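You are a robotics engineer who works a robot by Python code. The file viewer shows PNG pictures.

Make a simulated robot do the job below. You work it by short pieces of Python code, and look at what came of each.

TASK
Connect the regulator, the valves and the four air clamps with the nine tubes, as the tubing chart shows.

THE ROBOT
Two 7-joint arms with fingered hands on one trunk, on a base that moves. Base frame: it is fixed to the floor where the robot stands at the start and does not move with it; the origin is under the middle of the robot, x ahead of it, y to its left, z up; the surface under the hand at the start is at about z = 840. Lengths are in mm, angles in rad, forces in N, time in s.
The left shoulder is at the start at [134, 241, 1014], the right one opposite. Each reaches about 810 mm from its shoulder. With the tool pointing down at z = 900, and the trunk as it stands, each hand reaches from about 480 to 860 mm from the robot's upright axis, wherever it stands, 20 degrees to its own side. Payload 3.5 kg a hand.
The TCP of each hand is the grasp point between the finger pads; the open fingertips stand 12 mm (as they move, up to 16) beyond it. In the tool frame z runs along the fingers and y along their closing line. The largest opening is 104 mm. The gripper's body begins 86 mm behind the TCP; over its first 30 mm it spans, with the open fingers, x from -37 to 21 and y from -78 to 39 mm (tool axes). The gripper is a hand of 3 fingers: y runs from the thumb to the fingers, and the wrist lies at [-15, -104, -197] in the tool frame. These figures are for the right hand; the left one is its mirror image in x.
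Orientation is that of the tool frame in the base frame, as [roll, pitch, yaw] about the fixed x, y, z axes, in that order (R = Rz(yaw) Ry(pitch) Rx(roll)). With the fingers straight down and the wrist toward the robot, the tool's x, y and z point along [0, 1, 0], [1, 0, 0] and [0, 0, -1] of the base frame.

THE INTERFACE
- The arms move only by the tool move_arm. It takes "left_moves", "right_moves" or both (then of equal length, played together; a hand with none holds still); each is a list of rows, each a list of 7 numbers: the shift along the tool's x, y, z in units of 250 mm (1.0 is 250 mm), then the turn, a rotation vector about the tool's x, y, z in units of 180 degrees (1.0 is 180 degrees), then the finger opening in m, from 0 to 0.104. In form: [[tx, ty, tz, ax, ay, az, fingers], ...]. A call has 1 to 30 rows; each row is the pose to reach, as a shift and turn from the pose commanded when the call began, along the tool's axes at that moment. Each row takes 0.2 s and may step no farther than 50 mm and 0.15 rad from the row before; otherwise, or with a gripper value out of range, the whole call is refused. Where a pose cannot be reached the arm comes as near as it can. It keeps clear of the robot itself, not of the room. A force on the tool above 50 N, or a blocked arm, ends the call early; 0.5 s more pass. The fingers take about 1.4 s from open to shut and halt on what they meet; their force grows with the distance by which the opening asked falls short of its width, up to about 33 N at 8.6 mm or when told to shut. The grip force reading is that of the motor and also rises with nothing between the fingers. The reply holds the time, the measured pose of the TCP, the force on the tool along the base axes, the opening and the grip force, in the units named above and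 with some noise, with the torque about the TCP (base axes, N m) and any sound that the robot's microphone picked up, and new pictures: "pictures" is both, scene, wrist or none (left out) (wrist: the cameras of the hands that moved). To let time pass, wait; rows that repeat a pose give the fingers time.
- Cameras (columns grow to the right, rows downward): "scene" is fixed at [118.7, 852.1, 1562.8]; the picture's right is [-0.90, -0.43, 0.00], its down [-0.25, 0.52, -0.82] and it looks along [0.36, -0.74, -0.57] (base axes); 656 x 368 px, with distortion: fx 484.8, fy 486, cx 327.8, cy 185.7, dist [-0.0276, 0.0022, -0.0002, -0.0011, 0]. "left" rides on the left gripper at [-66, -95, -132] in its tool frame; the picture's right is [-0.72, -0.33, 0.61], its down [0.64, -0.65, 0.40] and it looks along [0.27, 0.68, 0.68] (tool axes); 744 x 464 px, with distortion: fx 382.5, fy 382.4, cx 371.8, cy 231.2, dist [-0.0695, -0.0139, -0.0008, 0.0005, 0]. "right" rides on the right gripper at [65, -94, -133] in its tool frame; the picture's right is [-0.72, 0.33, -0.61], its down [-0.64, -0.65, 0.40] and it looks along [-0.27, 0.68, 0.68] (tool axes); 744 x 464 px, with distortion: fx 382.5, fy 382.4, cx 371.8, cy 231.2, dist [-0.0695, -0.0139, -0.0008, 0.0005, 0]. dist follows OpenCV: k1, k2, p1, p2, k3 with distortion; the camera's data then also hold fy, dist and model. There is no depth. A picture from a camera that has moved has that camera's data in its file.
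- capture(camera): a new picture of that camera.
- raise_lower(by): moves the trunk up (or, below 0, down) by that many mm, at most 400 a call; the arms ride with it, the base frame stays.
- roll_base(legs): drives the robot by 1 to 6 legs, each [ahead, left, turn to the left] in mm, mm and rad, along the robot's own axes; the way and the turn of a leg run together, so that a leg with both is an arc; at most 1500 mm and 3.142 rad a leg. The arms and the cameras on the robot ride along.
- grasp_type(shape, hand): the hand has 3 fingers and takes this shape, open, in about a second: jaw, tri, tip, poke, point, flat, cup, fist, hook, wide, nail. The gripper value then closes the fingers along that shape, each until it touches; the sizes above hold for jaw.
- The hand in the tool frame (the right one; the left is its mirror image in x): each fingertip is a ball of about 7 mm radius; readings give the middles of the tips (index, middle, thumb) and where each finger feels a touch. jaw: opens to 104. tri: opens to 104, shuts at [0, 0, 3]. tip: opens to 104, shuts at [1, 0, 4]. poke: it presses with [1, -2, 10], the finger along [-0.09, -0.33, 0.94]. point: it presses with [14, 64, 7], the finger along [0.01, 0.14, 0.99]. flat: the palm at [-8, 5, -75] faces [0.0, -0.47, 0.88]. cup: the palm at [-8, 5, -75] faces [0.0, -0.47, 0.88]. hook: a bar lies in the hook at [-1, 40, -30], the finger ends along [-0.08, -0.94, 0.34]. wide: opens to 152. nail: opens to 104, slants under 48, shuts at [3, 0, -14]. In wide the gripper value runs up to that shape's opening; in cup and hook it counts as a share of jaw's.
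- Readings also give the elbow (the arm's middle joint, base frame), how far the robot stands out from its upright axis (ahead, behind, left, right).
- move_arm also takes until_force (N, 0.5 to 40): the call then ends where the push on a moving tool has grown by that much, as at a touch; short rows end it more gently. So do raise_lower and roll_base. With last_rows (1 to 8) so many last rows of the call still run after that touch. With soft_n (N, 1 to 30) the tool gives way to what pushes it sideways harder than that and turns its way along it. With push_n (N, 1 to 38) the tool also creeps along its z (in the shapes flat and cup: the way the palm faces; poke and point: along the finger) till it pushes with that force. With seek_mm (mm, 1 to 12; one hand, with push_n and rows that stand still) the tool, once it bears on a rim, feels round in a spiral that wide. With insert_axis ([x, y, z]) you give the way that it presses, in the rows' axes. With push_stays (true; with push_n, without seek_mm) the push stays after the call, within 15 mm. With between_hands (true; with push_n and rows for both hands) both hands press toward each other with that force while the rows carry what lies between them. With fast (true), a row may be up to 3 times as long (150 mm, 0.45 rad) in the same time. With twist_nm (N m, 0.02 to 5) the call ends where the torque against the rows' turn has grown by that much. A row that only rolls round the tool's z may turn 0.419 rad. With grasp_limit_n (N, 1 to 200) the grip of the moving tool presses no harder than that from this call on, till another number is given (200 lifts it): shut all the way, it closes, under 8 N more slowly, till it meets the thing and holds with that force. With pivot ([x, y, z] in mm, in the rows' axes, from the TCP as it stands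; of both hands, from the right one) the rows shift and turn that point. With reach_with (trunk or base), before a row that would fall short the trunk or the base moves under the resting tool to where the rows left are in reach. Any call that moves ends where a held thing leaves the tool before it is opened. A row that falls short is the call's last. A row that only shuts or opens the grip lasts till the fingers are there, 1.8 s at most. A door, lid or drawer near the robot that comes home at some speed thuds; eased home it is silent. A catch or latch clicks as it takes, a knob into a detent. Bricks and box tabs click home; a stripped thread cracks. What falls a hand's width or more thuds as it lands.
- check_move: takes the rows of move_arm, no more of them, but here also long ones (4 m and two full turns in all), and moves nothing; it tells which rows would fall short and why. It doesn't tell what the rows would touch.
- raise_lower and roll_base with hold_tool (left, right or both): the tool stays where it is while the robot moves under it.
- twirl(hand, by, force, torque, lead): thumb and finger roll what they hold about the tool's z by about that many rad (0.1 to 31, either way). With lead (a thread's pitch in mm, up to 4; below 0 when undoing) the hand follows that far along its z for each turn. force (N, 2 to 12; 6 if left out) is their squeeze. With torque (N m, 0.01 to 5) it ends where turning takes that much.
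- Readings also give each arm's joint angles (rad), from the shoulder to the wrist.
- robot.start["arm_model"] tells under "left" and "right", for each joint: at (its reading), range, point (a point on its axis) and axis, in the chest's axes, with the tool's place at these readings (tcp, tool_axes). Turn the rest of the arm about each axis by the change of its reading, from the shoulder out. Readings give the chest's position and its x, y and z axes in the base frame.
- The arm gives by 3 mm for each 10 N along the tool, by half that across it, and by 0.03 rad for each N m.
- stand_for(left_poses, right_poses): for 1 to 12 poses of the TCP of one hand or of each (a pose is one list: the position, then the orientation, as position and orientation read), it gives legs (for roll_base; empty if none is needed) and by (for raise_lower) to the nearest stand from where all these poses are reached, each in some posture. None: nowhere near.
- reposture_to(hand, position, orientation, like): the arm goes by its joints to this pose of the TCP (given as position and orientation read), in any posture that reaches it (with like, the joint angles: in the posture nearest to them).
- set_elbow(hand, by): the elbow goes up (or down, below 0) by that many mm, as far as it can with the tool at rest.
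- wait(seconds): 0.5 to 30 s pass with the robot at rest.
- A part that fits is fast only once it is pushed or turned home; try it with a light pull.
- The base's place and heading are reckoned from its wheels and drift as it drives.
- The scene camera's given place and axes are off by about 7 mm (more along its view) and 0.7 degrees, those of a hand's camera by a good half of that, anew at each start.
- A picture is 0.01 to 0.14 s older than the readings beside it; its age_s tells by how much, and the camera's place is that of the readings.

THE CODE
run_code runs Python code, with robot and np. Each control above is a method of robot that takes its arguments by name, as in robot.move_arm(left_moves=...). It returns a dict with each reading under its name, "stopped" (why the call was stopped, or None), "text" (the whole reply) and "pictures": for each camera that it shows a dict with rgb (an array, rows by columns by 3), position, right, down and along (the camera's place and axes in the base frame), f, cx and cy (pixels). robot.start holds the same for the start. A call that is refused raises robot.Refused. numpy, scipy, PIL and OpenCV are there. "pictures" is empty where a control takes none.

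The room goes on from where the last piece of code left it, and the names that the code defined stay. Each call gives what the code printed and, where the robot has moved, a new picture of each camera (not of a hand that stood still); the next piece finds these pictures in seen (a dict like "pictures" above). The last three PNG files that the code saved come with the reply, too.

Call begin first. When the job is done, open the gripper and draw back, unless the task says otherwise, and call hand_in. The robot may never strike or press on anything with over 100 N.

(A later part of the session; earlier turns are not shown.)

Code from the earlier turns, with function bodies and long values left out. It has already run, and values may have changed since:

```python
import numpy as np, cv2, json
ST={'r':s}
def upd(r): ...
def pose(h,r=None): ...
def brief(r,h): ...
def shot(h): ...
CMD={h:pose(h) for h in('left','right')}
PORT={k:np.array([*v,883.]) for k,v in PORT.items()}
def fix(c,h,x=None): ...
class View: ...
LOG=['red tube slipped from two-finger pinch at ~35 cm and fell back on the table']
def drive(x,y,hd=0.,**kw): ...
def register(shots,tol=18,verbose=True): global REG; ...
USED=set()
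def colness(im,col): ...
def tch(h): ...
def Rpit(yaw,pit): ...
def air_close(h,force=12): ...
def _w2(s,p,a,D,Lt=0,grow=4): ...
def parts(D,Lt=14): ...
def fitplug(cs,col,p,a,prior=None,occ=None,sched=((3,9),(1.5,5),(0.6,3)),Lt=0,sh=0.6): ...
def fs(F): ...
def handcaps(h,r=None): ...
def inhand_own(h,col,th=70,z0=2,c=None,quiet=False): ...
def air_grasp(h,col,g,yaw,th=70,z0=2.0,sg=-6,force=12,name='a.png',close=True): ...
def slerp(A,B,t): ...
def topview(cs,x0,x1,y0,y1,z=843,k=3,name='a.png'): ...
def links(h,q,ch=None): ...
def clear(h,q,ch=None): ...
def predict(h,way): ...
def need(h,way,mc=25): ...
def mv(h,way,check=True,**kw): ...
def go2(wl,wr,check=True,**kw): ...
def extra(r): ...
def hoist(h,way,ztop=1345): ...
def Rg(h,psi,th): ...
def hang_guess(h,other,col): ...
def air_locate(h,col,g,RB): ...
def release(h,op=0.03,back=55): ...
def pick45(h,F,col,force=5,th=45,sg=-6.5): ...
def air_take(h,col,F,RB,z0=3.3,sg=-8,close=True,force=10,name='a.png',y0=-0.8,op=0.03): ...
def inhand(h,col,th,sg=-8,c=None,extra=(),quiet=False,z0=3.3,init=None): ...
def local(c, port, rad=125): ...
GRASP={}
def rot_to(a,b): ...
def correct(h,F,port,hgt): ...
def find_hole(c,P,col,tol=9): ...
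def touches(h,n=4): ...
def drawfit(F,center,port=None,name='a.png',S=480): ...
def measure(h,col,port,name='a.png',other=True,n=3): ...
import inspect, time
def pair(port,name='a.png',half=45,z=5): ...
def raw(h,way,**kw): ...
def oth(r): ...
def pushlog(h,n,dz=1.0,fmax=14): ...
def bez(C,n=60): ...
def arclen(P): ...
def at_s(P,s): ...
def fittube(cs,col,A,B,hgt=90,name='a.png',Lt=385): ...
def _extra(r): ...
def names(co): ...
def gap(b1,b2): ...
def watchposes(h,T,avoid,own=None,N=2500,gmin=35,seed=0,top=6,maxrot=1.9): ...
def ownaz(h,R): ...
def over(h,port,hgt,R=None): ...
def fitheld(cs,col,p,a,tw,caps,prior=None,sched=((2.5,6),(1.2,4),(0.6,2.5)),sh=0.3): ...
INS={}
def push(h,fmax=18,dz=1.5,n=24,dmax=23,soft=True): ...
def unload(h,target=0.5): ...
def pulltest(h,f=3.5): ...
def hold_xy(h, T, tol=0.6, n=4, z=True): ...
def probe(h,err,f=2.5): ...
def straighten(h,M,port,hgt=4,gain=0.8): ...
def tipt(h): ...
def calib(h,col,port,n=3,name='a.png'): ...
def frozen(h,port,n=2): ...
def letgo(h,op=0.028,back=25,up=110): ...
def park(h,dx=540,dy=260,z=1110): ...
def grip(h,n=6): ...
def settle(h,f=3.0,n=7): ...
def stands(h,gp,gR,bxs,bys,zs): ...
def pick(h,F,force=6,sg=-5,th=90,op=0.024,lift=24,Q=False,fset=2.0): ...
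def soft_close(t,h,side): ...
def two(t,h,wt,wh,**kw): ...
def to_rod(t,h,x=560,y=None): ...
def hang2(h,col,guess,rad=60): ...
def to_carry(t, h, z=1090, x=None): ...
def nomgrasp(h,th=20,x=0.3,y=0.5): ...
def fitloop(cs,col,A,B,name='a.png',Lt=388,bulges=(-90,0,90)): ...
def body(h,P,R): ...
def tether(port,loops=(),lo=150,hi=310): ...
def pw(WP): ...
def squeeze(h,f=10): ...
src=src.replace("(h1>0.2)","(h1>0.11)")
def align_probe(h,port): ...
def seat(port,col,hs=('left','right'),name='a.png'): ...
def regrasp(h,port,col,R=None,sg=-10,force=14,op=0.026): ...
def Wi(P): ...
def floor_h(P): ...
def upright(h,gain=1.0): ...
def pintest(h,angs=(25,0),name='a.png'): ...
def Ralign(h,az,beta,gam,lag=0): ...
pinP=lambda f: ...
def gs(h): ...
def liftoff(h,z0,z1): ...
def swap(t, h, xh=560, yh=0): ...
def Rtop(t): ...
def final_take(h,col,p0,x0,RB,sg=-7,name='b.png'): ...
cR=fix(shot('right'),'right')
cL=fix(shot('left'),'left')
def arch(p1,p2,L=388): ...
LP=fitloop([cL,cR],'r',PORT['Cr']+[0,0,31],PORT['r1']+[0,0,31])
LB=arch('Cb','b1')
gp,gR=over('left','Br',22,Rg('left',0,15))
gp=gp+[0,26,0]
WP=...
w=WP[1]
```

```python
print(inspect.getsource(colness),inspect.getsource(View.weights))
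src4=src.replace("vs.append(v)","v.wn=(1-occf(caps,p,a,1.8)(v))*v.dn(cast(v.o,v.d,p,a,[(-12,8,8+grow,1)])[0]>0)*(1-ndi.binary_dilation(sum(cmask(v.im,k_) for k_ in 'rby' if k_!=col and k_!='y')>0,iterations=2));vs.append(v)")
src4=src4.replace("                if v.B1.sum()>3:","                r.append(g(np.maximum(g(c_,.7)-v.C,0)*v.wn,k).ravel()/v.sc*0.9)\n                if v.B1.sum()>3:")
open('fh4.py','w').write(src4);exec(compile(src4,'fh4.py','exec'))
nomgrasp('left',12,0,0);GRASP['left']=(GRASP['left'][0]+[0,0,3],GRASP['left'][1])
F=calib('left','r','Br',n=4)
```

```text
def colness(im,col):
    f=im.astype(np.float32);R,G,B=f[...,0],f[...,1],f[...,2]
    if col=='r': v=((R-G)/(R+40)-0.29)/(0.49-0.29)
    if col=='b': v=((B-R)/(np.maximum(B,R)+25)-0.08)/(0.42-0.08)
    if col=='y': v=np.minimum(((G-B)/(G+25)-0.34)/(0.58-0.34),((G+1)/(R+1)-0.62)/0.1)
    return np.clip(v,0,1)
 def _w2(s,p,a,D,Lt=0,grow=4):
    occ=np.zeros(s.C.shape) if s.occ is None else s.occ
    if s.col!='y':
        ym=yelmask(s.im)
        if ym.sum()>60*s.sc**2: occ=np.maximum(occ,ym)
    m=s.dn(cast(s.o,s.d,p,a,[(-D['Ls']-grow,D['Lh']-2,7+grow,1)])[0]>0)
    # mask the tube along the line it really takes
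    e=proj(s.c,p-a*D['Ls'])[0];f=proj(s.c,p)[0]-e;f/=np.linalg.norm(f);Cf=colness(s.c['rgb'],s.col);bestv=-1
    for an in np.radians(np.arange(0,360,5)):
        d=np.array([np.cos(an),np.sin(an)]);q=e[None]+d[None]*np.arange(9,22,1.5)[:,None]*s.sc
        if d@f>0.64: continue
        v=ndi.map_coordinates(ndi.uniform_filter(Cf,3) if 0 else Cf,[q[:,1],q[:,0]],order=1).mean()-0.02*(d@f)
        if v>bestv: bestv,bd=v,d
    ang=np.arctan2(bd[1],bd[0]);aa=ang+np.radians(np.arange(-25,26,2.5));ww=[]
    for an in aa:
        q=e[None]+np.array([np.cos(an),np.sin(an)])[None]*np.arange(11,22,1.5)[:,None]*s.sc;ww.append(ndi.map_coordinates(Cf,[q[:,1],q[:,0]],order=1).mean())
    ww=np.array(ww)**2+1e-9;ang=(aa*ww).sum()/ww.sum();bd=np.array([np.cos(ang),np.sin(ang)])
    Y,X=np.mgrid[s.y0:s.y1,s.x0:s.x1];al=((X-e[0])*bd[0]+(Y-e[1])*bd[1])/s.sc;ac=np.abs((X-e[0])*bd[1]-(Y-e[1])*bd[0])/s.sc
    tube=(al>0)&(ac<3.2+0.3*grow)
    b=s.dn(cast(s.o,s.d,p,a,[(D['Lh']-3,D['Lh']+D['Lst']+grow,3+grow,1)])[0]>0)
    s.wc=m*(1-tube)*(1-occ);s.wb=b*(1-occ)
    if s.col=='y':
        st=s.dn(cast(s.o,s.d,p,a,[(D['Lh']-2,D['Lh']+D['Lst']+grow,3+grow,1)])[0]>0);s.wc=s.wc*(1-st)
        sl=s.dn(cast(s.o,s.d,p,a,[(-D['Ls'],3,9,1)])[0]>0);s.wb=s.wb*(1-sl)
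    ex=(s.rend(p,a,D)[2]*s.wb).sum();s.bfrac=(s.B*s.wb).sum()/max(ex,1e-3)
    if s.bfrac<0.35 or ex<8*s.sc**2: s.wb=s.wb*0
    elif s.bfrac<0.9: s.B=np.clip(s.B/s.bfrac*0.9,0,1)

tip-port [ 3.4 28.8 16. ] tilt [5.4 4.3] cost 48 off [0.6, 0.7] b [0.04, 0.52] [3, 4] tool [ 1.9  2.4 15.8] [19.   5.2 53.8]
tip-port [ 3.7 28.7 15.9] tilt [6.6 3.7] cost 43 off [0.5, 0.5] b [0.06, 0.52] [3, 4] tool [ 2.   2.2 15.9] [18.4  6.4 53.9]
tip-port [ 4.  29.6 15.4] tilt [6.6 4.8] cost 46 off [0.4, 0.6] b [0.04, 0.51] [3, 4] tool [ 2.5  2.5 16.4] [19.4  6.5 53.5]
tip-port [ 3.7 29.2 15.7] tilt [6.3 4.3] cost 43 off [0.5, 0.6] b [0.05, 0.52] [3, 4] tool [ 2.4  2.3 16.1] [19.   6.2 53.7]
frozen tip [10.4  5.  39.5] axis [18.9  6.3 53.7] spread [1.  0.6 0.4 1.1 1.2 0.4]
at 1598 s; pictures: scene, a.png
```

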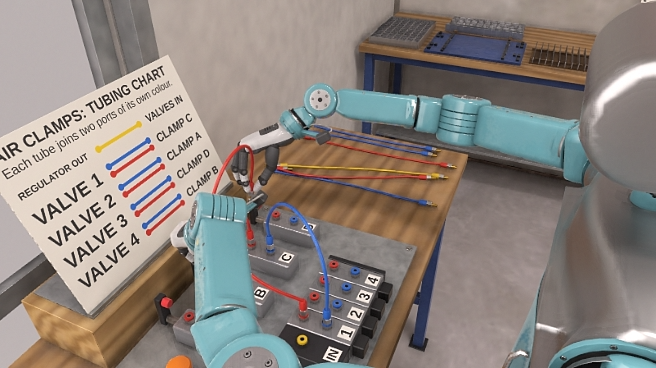

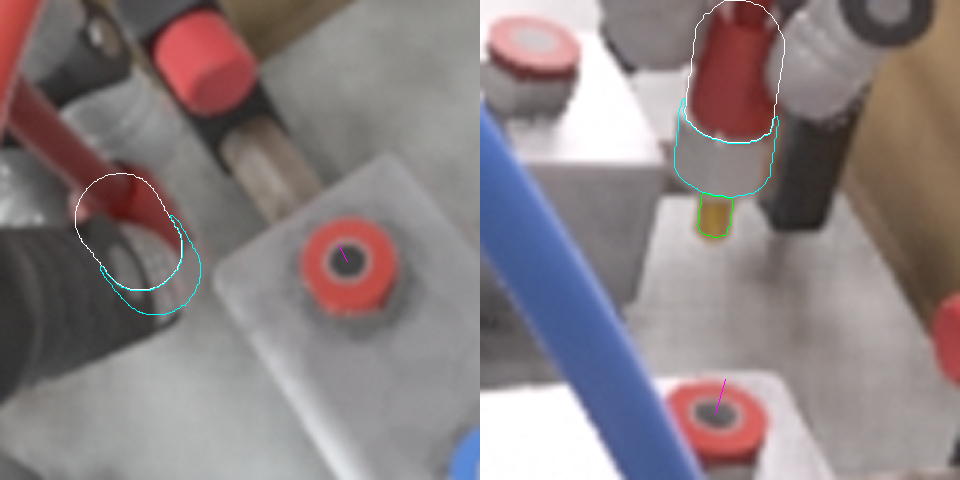

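```python
upright('left',0.8);calib('left','r','Br',name='b.png')
d=align_probe('left','Br');ok=False
if d>3.2:
    ok=push('left',dmax=22)
    if ok: pulltest('left')
pair('Br',half=30)
```

```text
tip-port [ 4.2 31.8 15.3] tilt [2.2 2.9] cost 100 off [1.5, 1.1] b [0.02, 0.54] [3, 4] tool [ 3.4  2.2 17.6] [20.8  7.3 52.9]
tip-port [ 4.6 33.  14.2] tilt [2.4 4. ] cost 115 off [1.5, 1.3] b [0.02, 0.55] [3, 4] tool [ 4.5  2.7 18.4] [21.9  7.3 52.5]
tip-port [ 5.  34.1 13.5] tilt [2.5 5.3] cost 120 off [1.7, 1.3] b [0.01, 0.54] [3, 4] tool [ 5.2  2.9 19. ] [23.   7.5 52. ]
frozen tip [14.   5.9 41.2] axis [21.9  7.3 52.5] spread [2.7 0.8 0.9 2.1 0.1 0.9]
frozen err [ 4.5 33.  14.2] tilt [2.3 3.9] ['Ar', 'Br', 'Bb']
frozen err [-0.8  2.3  9.4] tilt [ 0. -0.] ['Ar', 'Bb']
frozen err [ 1.4 -1.5  4.5] tilt [ 0.3 -0. ] ['Ar', 'Bb']
xy residual [0.3 0.7 0.1]
probe depth 4.6 [0.2 0.6] [0.7, 0.2, 0.3] t1616 [[-7.3, 5.4, 3.9], [5.3, 2.4, 4.5], [-0.5, -5.9, 3.9]] g10.4 w3.7 T[-0.01, 0.01, 0.02]
d4.7 F[-0.4  0.5  2.4] w3.7  | d5.0 F[0.6 0.3 3.9] w3.7  | d5.6 F[-0.1  0.9  6.3] w3.8  | d5.8 F[0.3 0.7 8.3] w3.1  | d5.5 F[ 0.4  1.9 10.8] w2.8  | d6.0 F[ 0.9  1.8 10.3] w2.8  | d15.0 F[-0.2 -0.3  0.5] w1.7  | d16.0 F[-0.5  0.2 -0.2] w1.5  | d17.8 F[-0.3 -0.4 -0.3] w1.5  | d19.3 F[ 0.6 -0.8 -0. ] w1.5  | d20.4 F[ 0.8 -0.2  0.5] w1.5  | d21.0 F[ 0.6 -0.6  2.2] w1.6  | d21.3 F[ 1.  -1.6  4.6] w1.6  | d21.3 F[ 0.9 -0.7  6.6] w1.6  | d22.9 F[ 1.2 -0.3  8.3] w1.6  | t1627 [[-6.4, 3.3, 3.8], [3.8, 0.4, 3.0], [1.8, -8.1, 2.7]] g10.4 w1.6 T[-0.05, 0.01, 0.01]
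at 1627 s; pictures: scene, left, b.png, a.png
```

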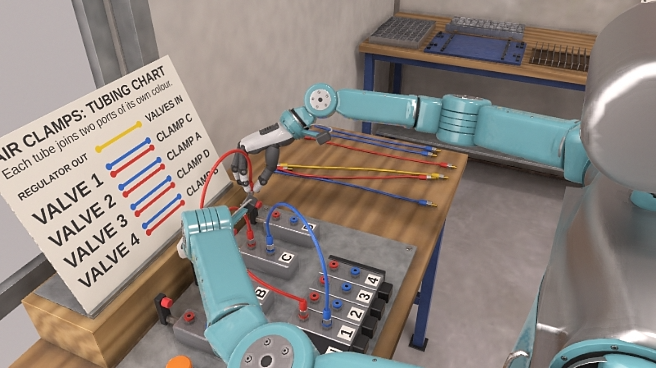

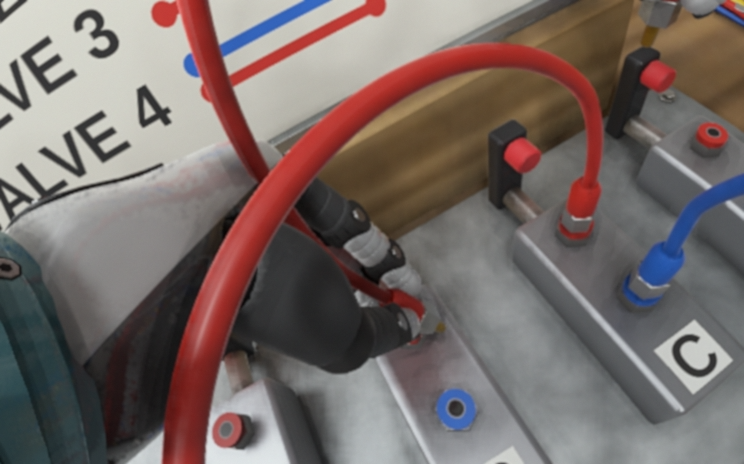

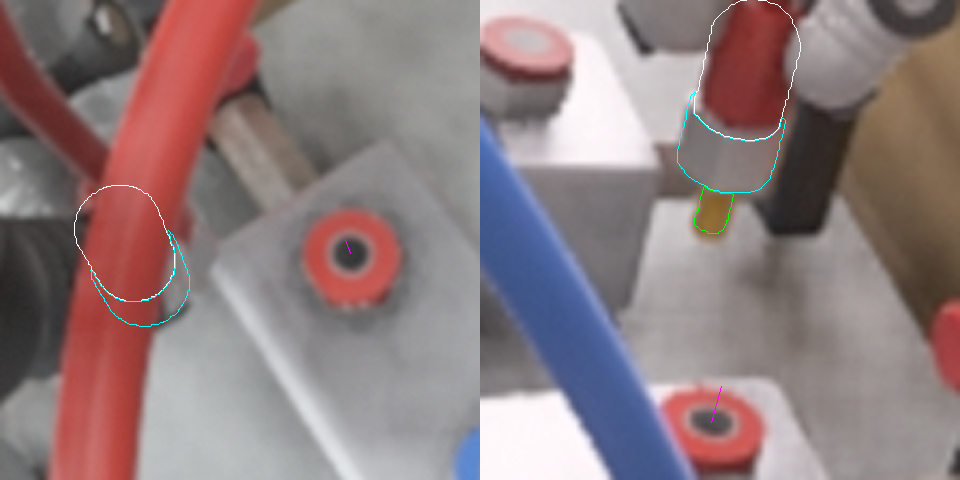

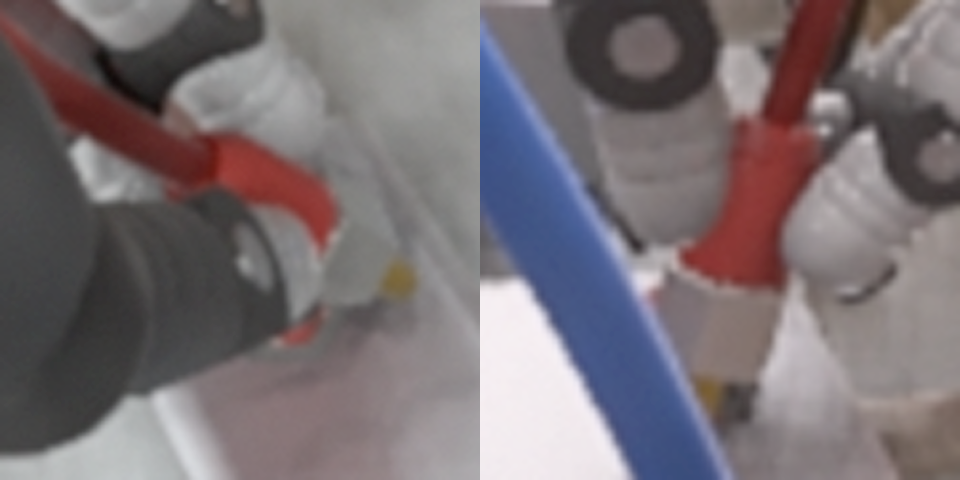

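```python
LOG.append('stem slid off collar of Br at ~10 N, no harm')
p,R=CMD['left'];mv('left',[(p+[0,0,25],R),(p+[0,10,52],R),(p+[0,38,52],R)],step=5);upd(robot.wait(seconds=.6));print(tch('left'))
def multi(h,col,port,ths=(-10,5,20),ays=(-8,5),name='a.png'):
    o='left' if h=='right' else 'right';m=1 if h=='right' else -1
    T=touches(h,3);raw_=[fix(shot(h),h),fix(shot(o),o)];cs,ns=zip(*[local(c,port) for c in raw_]);P,R=pose(h);d=cs[0]['position']-raw_[0]['position'];P=P+d
    caps=[(A+d,B+d,r_) for A,B,r_ in handcaps(h)];ctr=np.mean(T,0) if len(T)==3 else np.array([0,0,4.]);ctr[1]-=1.5*(len(T)==3);Fs=[]
    for th in ths:
        for ay in ays:
            at=np.array([-m*np.sin(np.radians(th)),np.sin(np.radians(ay)),np.cos(np.radians(th))]);at/=np.linalg.norm(at);p,a=P+R@(ctr+8*at),R@at
            F=fitheld(list(cs),col,p,a,[P+R@t for t in T],caps,lambda pp,aa:list((aa-a)*1.5)+[(pp-p)@a/5]);Fs.append(F);print(th,ay,'cost %.0f'%F['cost'],R.T@(F['p']+25*F['a']-P),R.T@F['a']*57.3,[round(float(v.bfrac),2) for v in F['vs']])
    F=min(Fs,key=lambda f:f['cost']-15*sum(v.bfrac>0.3 for v in f['vs']));GRASP[h]=(R.T@(F['p']-P),R.T@F['a']);drawfit(F,(F['p']+PORT[port])/2+[0,0,5],port,name);return F
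F=multi('left','r','Br')
```

```text
t1631 [[-6.8, 2.8, 4.4], [4.1, 0.4, 3.3], [0.4, -8.1, 2.6]] g9.7 w1.7 T[0.01, -0.02, -0.01]
-10 -8 cost 38 [-0.9 -3.2 37.4] [ 2.  -3.  57.2] [0.34, 0.56]
-10 5 cost 38 [-0.8 -3.1 37.4] [ 2.1 -2.6 57.2] [0.34, 0.56]
5 -8 cost 38 [-0.9 -3.2 37.5] [ 1.9 -2.9 57.2] [0.34, 0.56]
5 5 cost 38 [-0.8 -3.2 37.5] [ 2.  -3.  57.2] [0.34, 0.56]
20 -8 cost 32 [-0.6 -3.6 37.4] [ 2.1 -4.7 57.1] [0.34, 0.56]
20 5 cost 38 [-0.8 -3.2 37.6] [ 1.9 -3.  57.2] [0.34, 0.56]
at 1633 s; pictures: scene, left, a.png
```

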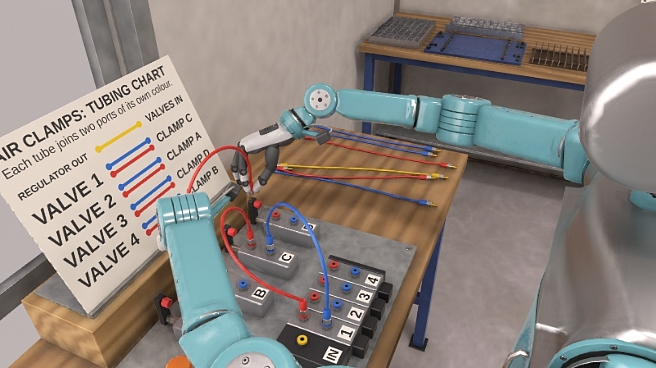

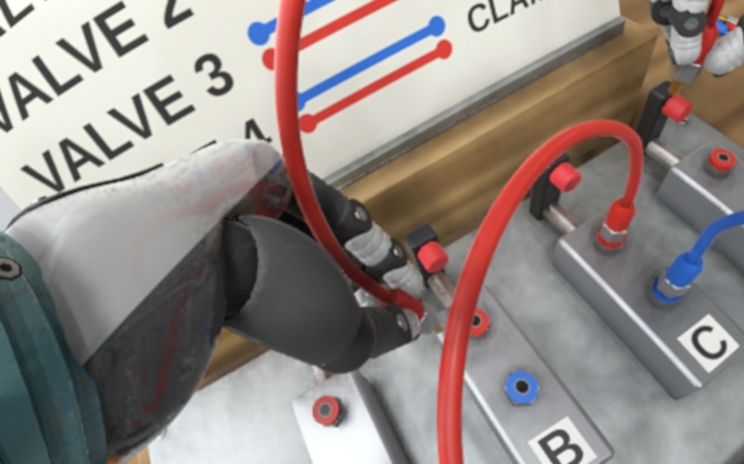

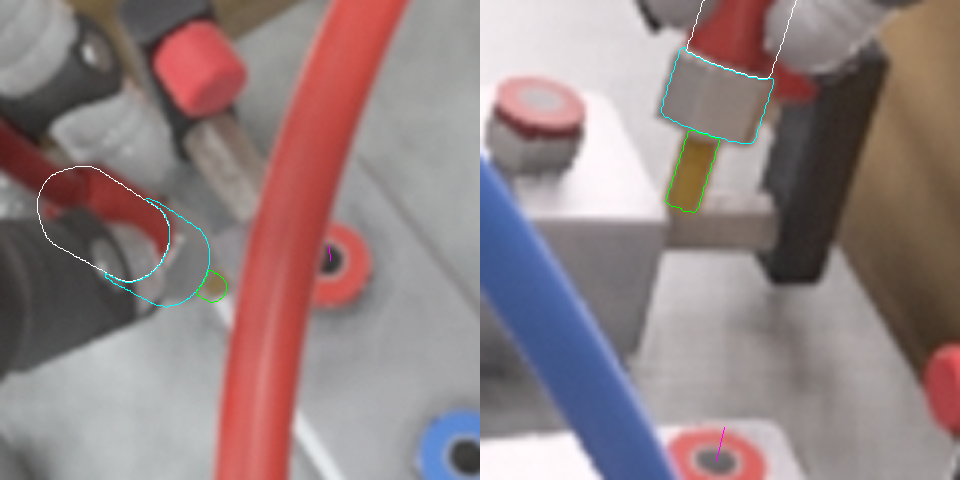

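```python
upright('left');G0=GRASP['left'];F=calib('left','r','Br')
```

```text
tip-port [-5.8 25.1 35.7] tilt [-0.2  0.1] cost 39 off [0.1, 0.1] b [0.31, 0.52] [3, 4] tool [-1.  -2.1 12.8] [ 2.1 -4.8 57.1]
tip-port [-5.8 25.2 35.6] tilt [0.2 0.2] cost 35 off [0.1, 0.0] b [0.3, 0.52] [3, 4] tool [-0.9 -2.2 12.9] [ 2.2 -4.3 57.1]
tip-port [-5.7 25.1 35.4] tilt [ 0.1 -0.1] cost 39 off [0.2, 0.1] b [0.31, 0.52] [3, 4] tool [-0.9 -2.1 13. ] [ 1.9 -4.5 57.1]
frozen tip [-0.  -4.1 37.8] axis [ 2.1 -4.5 57.1] spread [0.1 0.1 0.3 0.3 0.5 0. ]
at 1638 s; pictures: scene, left, a.png
```

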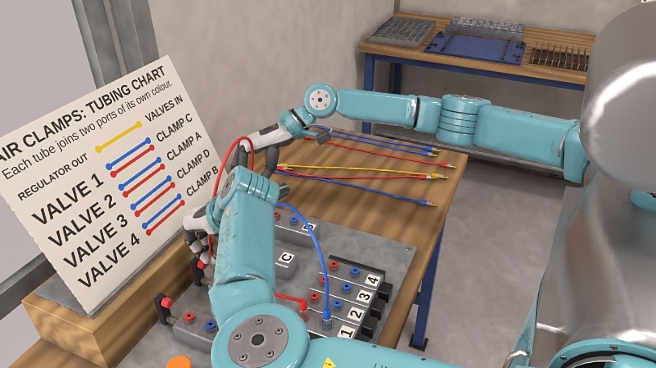

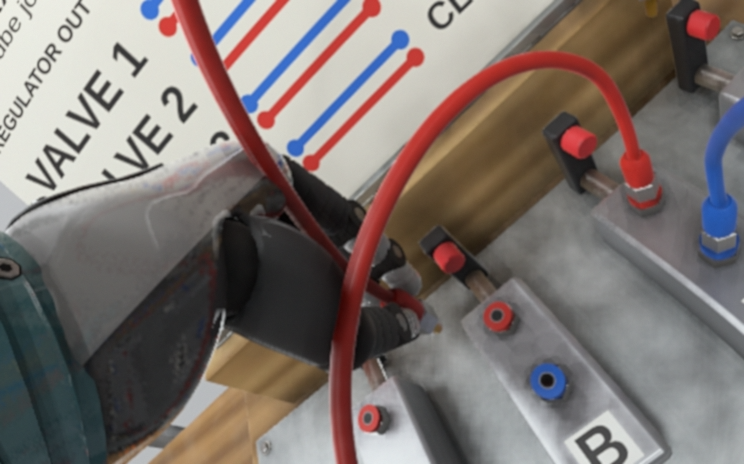

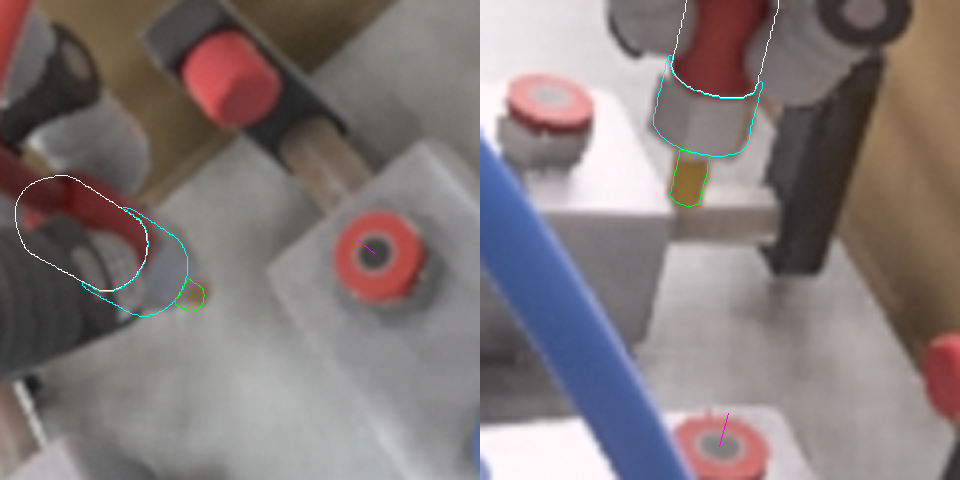

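```python
def push(h,fmax=18,dz=1.5,n=24,dmax=21,soft=True,rim=7.2):
    snap=False
    for i in range(n):
        p,R=CMD[h];F=np.array(ST['r'].get(h+'_mean force',[0,0,0]));lat=np.clip(F[:2]*0.15,-.4,.4)*(soft and i>0)*(np.abs(F[:2])>1.2)
        r=raw(h,[(p+[lat[0],lat[1],-dz],R)]*3);F=np.array(r.get(h+'_mean force',r[h+'_contact_force']));d=INS['Z0']-pose(h)[0][2];o=oth(r)
        print(f"d{d:.1f} F{F[2]:.1f}",o or '',end=' | ')
        if any('snap' in x or 'click' in x for x in o): snap=True;break
        if F[2]>rim and d<7: print('RIM?');unload(h,1);break
        if F[2]>fmax or not r.get(h+'_touch') or r['stopped'] or d>dmax: break
    print(tch(h));return snap
def overlay(h,col,port,name='b.png'):
    o='left' if h=='right' else 'right';raw_=[fix(shot(h),h),fix(shot(o),o)];cs=[local(c,port)[0] for c in raw_];P,R=pose(h);P=P+cs[0]['position']-raw_[0]['position']
    p,a=P+R@GRASP[h][0],R@GRASP[h][1];drawfit(dict(p=p,a=a,vs=[View(c,col,p,a,9) for c in cs],off=[np.zeros(3)]*2),(p+PORT[port])/2,port,name)
def insert(h,col,port):
    M=frozen(h,port,1);straighten(h,M,port,9,1.0);M=frozen(h,port,1)
    p,R=CMD[h];mv(h,(p-M['err']+[0,0,4.5],R),step=2);M=frozen(h,port,2);overlay(h,col,port)
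    d=probe(h,M['err']);ok=False
    if d>3.2:
        ok=push(h)
        if ok: ok=pulltest(h)
    pair(port,half=30);return ok
ok=insert('left','r','Br')
```

```text
frozen err [-5.8 25.2 35.6] tilt [0.1 0.1] ['Ar', 'Br', 'Bb']
frozen err [-1.4  3.8  8.2] tilt [ 0.1 -0. ] ['Ar', 'Bb']
frozen err [-1.5 -0.1  5.3] tilt [ 0.3 -0.1] ['Ar', 'Bb']
xy residual [-0.3 -0.9 -0.6]
probe depth 3.5 [0.6 1.1] [-0.5, 0.7, -0.4] t1651 [[-6.5, 4.1, 4.5], [5.3, 0.2, 6.8], [0.5, -8.0, 2.7]] g9.8 w2.4 T[-0.02, 0.04, -0.02]
d3.7 F1.7  | d4.4 F3.6  | d4.7 F4.6  | d8.7 F4.0  | d8.9 F5.3  | d7.9 F7.6  | d10.0 F7.9  | d10.2 F9.6  | d10.9 F10.3  | d11.1 F10.2  | d12.9 F10.3  | d16.2 F10.4  | d17.1 F8.9 ['heard: snap'] | t1661 [[-5.3, 3.6, 4.7], [5.4, -0.7, 2.3], [2.3, -7.0, 1.3]] g10.0 w2.2 T[-0.05, 0.01, -0.02]
pull [0.15, -0.54, -4.3] rise 0.7 True
at 1666 s; pictures: scene, left, b.png, a.png
```

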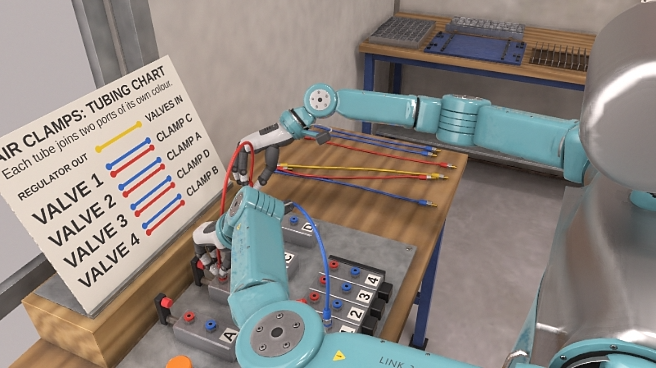

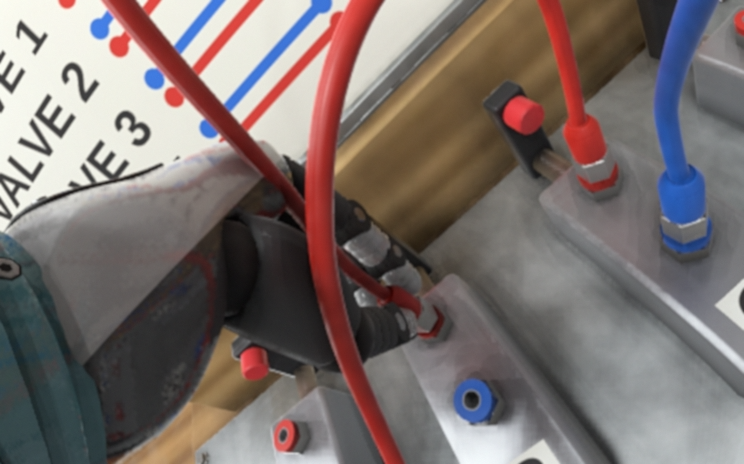

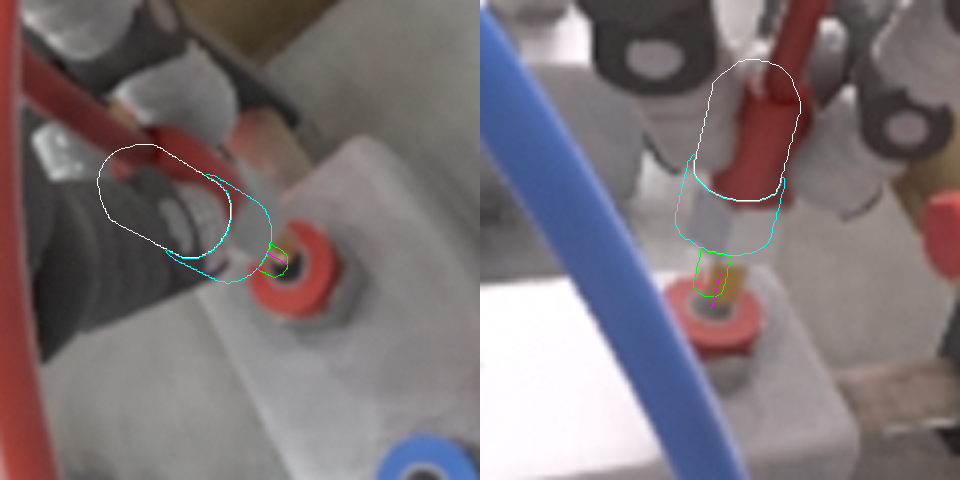

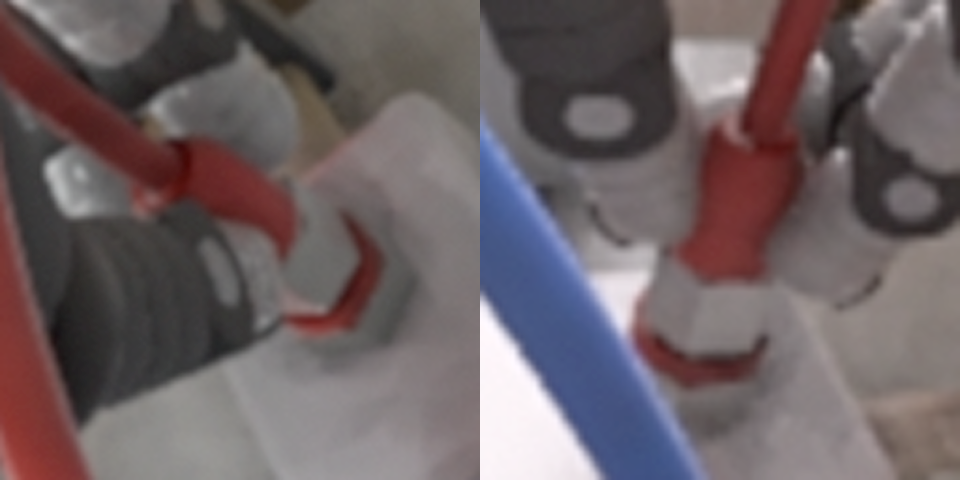

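```python
USED.add('Br')
def letgo(h,n,op=0.024,back=70,up=130):
    p,R=CMD[h];mv(h,[(p,R,op),(p,R,op)],strict=False);p,R=CMD[h];n=np.array([n[0],n[1],0.]);n/=np.linalg.norm(n)
    r=mv(h,[(p+[0,0,10],R),(p+n*25+[0,0,28],R),(p+n*back+[0,0,45],R),(p+n*(back+30)+[0,0,up],R)],step=12);print(brief(r,h),oth(r))
letgo('left',(-0.1,1))
for psi in(-60,-40,-20,0):
    gp,gR=over('right','r4',10,Rg('right',psi,28));print('psi',psi);stands('right',gp,gR,(-170,-230),(330,400,470),(1195,))
```

```text
t1672 left p[ 554.9  486.6 1051.9] F[ 0.   0.  -0.4] w24.8 g0.0 stop:None []
psi -60
-170 1195 ['0.10/142', '0.16/142', '0.26/142']
-230 1195 ['0.25/142', '0.30/142', '0.39/142']
psi -40
-170 1195 ['0.37/142', '0.47/142', '0.48/142']
-230 1195 ['0.52/142', '0.60/142', '0.75/142']
psi -20
-170 1195 ['0.60/142', '0.55/142', '0.55/142']
-230 1195 ['0.88/142', '0.83/142', '0.83/142']
psi 0
-170 1195 ['0.70/130', '0.68/130', '0.72/130']
-230 1195 ['0.99/130', '0.98/130', '1.02/130']
at 1672 s; pictures: scene, left
```

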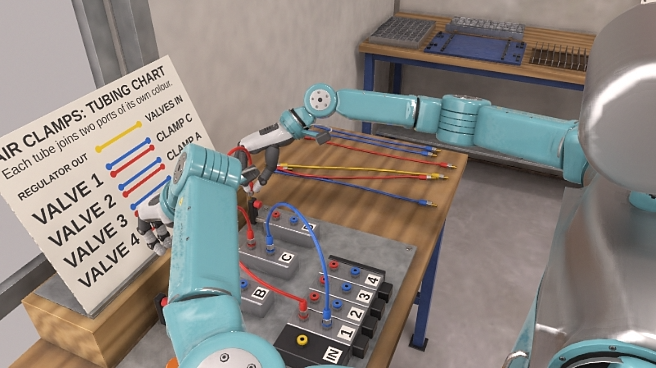

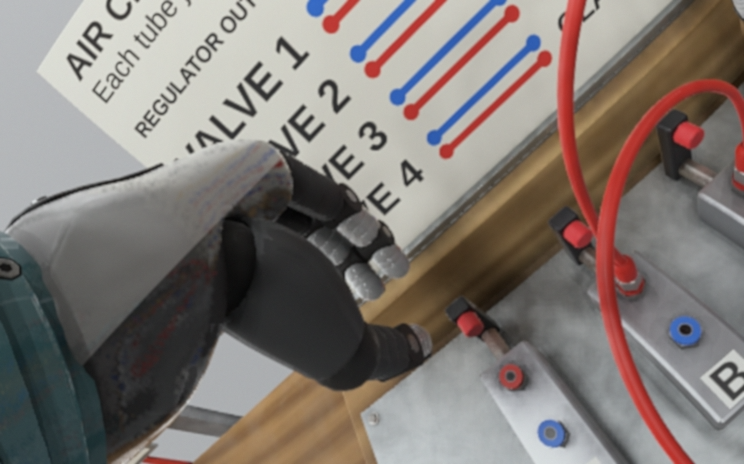

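```python
p,R=CMD['left'];mv('left',(np.array([480,560,1130.]),Rpit(0,10)))
p,R=CMD['right'];mv('right',[(p+[-10,-15,60],R),(np.array([500,200,1070.]),Rg('right',-25,24))],step=12,astep=0.07)
drive(-210,370);print(tch('right'))
upd(robot.wait(seconds=.6));cR=fix(shot('right'),'right');cL=fix(shot('left'),'left');register([cL,cR]);print(PORT['r4'])
gp,gR=over('right','r4',25,Rg('right',-25,26));gp=gp+[0,-26,0]
mv('right',[(gp+[0,-5,45],gR),(gp,gR)],step=12,astep=0.07);print(tch('right'))
LB=arch('Cb','b1');LR4=arch('Br','r4')
def noloop(loops,zmin=950): return lambda P,R,b:P[2]>zmin and all(gap(b,[(q,3) for q in L[::3]])>5 for L in loops)
WP=watchposes('left',PORT['r4']+[0,-26,35],body('right',gp,gR),None,ok=noloop([LP,LB,LR4],900),top=25,N=4000);pw(WP)
```

```text
base [-212.9, 373.5, 0.001] None []
t1680 [[5.7, 4.5, 0.7], [-5.0, 3.9, 4.4], [-0.6, -6.7, 3.7]] g7.1 w5.8 T[0.01, 0.03, 0.0]
REG [-14.62, 36.29, 0.46, 2.64] n 10 rms 0.39
[389.4 257.6 904. ]
t1683 [[5.8, 5.0, 0.8], [-4.5, 3.2, 5.4], [-1.1, -7.0, 4.1]] g6.8 w5.7 T[-0.03, 0.0, -0.01]
[338.  349.5 985.6] z [ 0.7 -0.  -0.8] y [0.8 0.1 0.7] [ 0.7 -0.1] el 22 az 167 d 230 mm 0.41 gap 39 sc 2.5
[353.7 320.2 979.9] z [ 0.7 -0.2 -0.7] y [ 0.7 -0.1  0.7] [0.5 0.1] el 18 az 162 d 230 mm 0.66 gap 36 sc 2.5
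[351.9 327.2 995.3] z [ 0.7 -0.3 -0.6] y [0.7 0.3 0.6] [0.6 0.3] el 29 az 167 d 230 mm 0.54 gap 36 sc 2.5
[356.1 322.1 997.5] z [ 0.7 -0.4 -0.6] y [0.7 0.4 0.6] [0.6 0.4] el 31 az 167 d 230 mm 0.53 gap 35 sc 2.5
[348.4 324.2 982.8] z [ 0.8 -0.4 -0.4] y [0.6 0.5 0.6] [0.5 0.4] el 23 az 166 d 230 mm 0.50 gap 53 sc 2.6
[488.3 345.  994. ] z [ 0.5 -0.4 -0.8] y [ 0.3 -0.8  0.5] [ 0.7 -0.4] el 24 az 103 d 230 mm 0.54 gap 97 sc 2.7
[331.4 350.9 994.9] z [ 0.6 -0.1 -0.8] y [ 0.8 -0.2  0.6] [ 0.6 -0.1] el 22 az 159 d 260 mm 0.51 gap 43 sc 2.8
[ 311.   360.5 1001.2] z [ 0.6  0.2 -0.8] y [ 0.8 -0.2  0.6] [ 0.6 -0.3] el 19 az 166 d 260 mm 0.20 gap 36 sc 2.8
[317.2 349.8 993.1] z [ 0.7 -0.1 -0.7] y [0.7 0.1 0.7] [0.6 0. ] el 22 az 165 d 260 mm 0.47 gap 54 sc 2.8
[295.2 317.9 990.9] z [ 0.6 -0.  -0.8] y [0.7 0.3 0.6] [0.6 0. ] el 24 az 180 d 260 mm 0.25 gap 38 sc 2.8
[331.8 311.6 978.9] z [ 0.4 -0.5 -0.8] y [ 0.8 -0.   0.5] [0.3 0.1] el 26 az 158 d 260 mm 0.58 gap 42 sc 2.8
[316.4 353.2 986.2] z [ 0.6 -0.3 -0.8] y [0.8 0.3 0.5] [0.7 0.1] el 29 az 164 d 260 mm 0.38 gap 61 sc 2.8
[263.3 343.2 940.8] z [ 0.2 -0.3 -0.9] y [0.9 0.5 0.1] [ 0.6 -0.3] el 32 az 168 d 260 mm 0.18 gap 53 sc 2.8
[265.2 272.8 918.1] z [ 0.4 -0.4 -0.8] y [0.8 0.5 0.2] [ 0.3 -0.2] el 23 az -178 d 260 mm 0.31 gap 62 sc 2.8
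[261.5 324.3 926.9] z [ 0.5 -0.3 -0.8] y [0.8 0.6 0.2] [ 0.6 -0.2] el 26 az 173 d 260 mm 0.17 gap 66 sc 2.8
[250.4 294.8 915. ] z [ 0.5 -0.2 -0.8] y [0.7 0.6 0.2] [ 0.5 -0.3] el 22 az -177 d 260 mm 0.17 gap 66 sc 2.8
[300.  318.4 996.4] z [ 0.7 -0.2 -0.7] y [0.7 0.6 0.5] [0.6 0.2] el 31 az 179 d 260 mm 0.23 gap 35 sc 2.8
[416.6 374.9 981.1] z [ 0.4 -0.6 -0.7] y [ 0.7 -0.3  0.7] [0.7 0. ] el 20 az 122 d 260 mm 0.96 gap 97 sc 2.9
[312.7 325.9 999.1] z [ 0.7 -0.3 -0.7] y [0.7 0.6 0.5] [0.6 0.3] el 33 az 173 d 260 mm 0.35 gap 40 sc 2.9
[431.7 345.  990.6] z [ 0.1 -0.5 -0.8] y [ 0.6 -0.6  0.5] [0.5 0. ] el 32 az 111 d 260 mm 0.71 gap 74 sc 2.9
[310.1 291.3 996.8] z [ 0.8 -0.3 -0.5] y [0.6 0.5 0.6] [0.4 0.4] el 23 az 179 d 260 mm 0.35 gap 39 sc 2.9
[430.2 357.5 993. ] z [ 0.3 -0.7 -0.6] y [ 0.6 -0.4  0.7] [0.6 0.2] el 22 az 115 d 260 mm 0.90 gap 86 sc 2.9
[314.5 341.2 978.2] z [ 0.7 -0.4 -0.5] y [0.6 0.7 0.4] [0.6 0.3] el 29 az 165 d 260 mm 0.42 gap 70 sc 2.9
[248.5 256.7 904.6] z [ 0.5 -0.5 -0.7] y [ 0.7  0.7 -0. ] [ 0.4 -0.3] el 25 az -178 d 260 mm 0.19 gap 55 sc 2.9
[247.3 288.  903.7] z [ 0.2 -0.8 -0.6] y [ 0.9  0.4 -0.3] [ 0.4 -0.4] el 28 az 158 d 260 mm 0.53 gap 87 sc 2.9
at 1683 s; pictures: scene, right, left
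```

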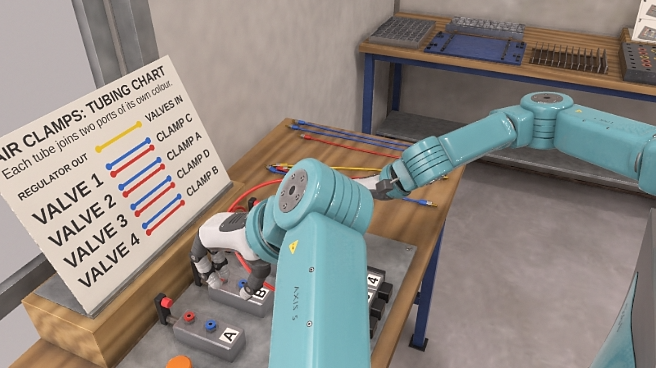

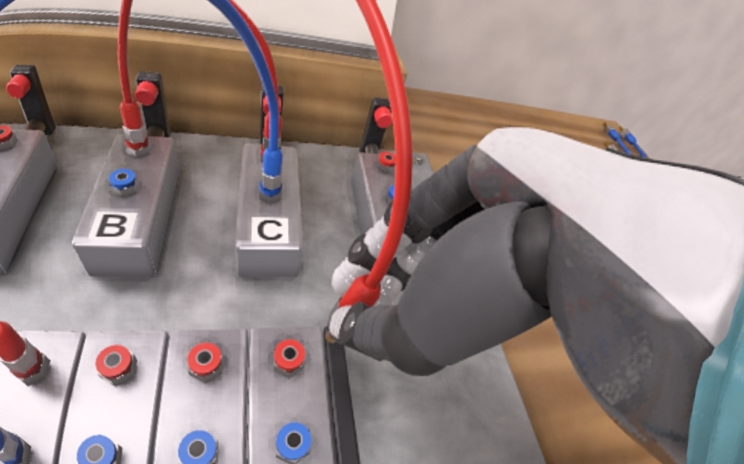

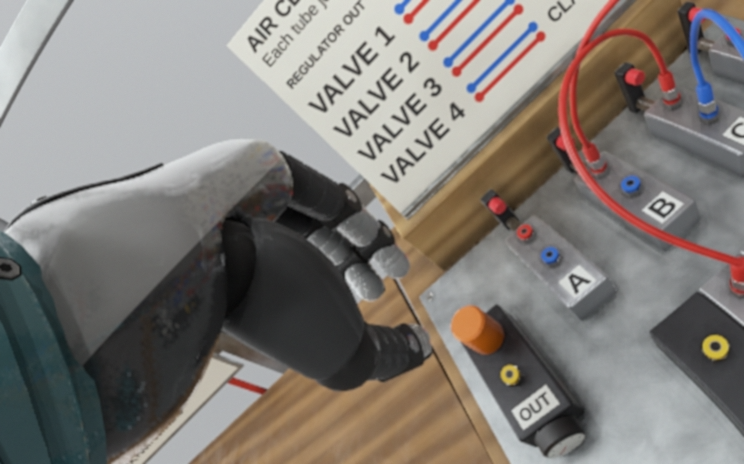

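```python
w=WP[9];mv('left',[(np.array([300,480,1140.]),slerp(CMD['left'][1],w['R'],0.5)),(w['P']+[-15,10,110],w['R']),(w['P']+[-10,5,5],w['R'])],step=25)
F=multi('right','r','r4',ths=(10,28),ays=(-8,5))
```

```text
10 -8 cost 23 [-6.7 -6.5 32.8] [-14.  -10.   54.7] [0.4, 0.58]
10 5 cost 23 [-6.6 -6.5 32.8] [-13.9 -10.   54.7] [0.4, 0.58]
28 -8 cost 5 [-6.1 -4.7 33. ] [-12.7  -7.7  55.3] [0.21, 0.58]
28 5 cost 39 [-6.  -2.7 33.5] [-13.1  -3.6  55.7] [0.4, 0.58]
at 1688 s; pictures: scene, left, a.png
```

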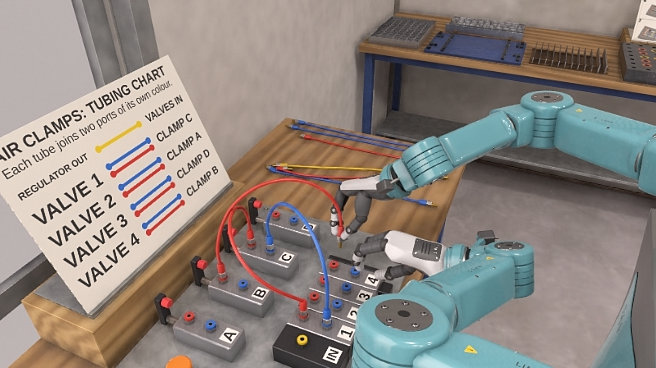

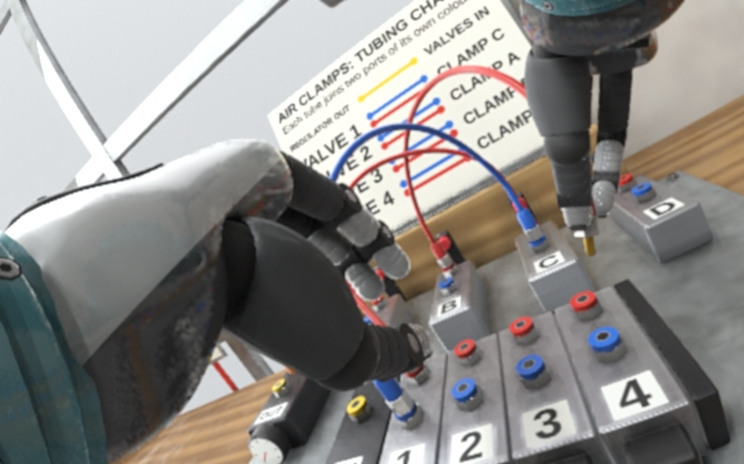

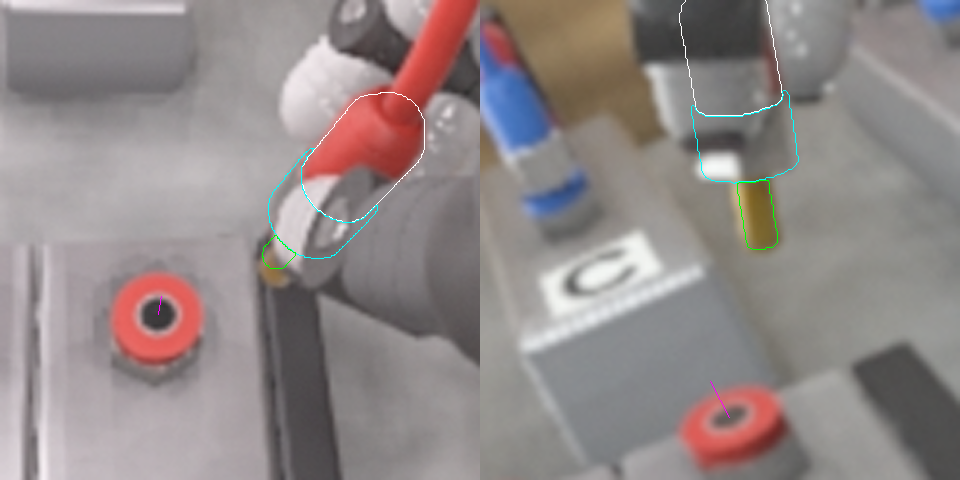

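```python
_s=inspect.getsource(multi).replace("15*sum","30*sum");open('mu2.py','w').write(_s);exec(compile(_s,'mu2.py','exec'))
def setgrasp(h,tip,a): a=np.array(a,float);a/=np.linalg.norm(a);GRASP[h]=(np.array(tip)-25*a,a)
setgrasp('right',[-6.7,-6.5,32.8],[-14,-10,54.7])
upright('right');F=calib('right','r','r4',name='c.png')
if F['cost']<50: ok=insert('right','r','r4')
```

```text
tip-port [ -4.  -16.9  31.4] tilt [ 0.9 -0.3] cost 28 off [0.2, 0.4] b [0.4, 0.59] [5, 6] tool [-0.6 -0.9  6.7] [-13.9  -9.   54.8]
tip-port [ -3.7 -16.6  31.2] tilt [ 1.3 -0.3] cost 25 off [0.4, 0.3] b [0.42, 0.59] [5, 6] tool [-0.4 -0.9  6.9] [-13.8  -8.8  54.9]
tip-port [ -3.5 -16.5  31.2] tilt [ 1.7 -0.6] cost 26 off [0.3, 0.3] b [0.39, 0.59] [5, 6] tool [-0.1 -0.9  7. ] [-13.9  -8.3  55. ]
frozen tip [-6.4 -4.7 30.9] axis [-13.8  -8.8  54.9] spread [0.5 0.3 0.4 0.2 0.8 0.1]
frozen err [ -3.7 -16.6  31.2] tilt [ 1.2 -0.4] ['r2', 'r3', 'b3', 'r4', 'b4']
frozen err [ 1.4 -1.8 10.8] tilt [-0.2  0. ] ['r2', 'r3', 'r4', 'b4']
frozen err [-0.4  0.3  1.2] tilt [-0.2 -0. ] ['r2', 'r3']
xy residual [-0.4  0.3 -0.8]
probe depth 1.2 [-0.1 -1.6] [0.0, -2.4, -0.1] t1702 [[7.5, 6.2, 3.4], [-4.6, 4.0, 7.9], [0.1, -6.2, 4.3]] g9.9 w3.3 T[0.03, 0.14, 0.01]
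at 1702 s; pictures: scene, right, c.png, b.png, a.png
```

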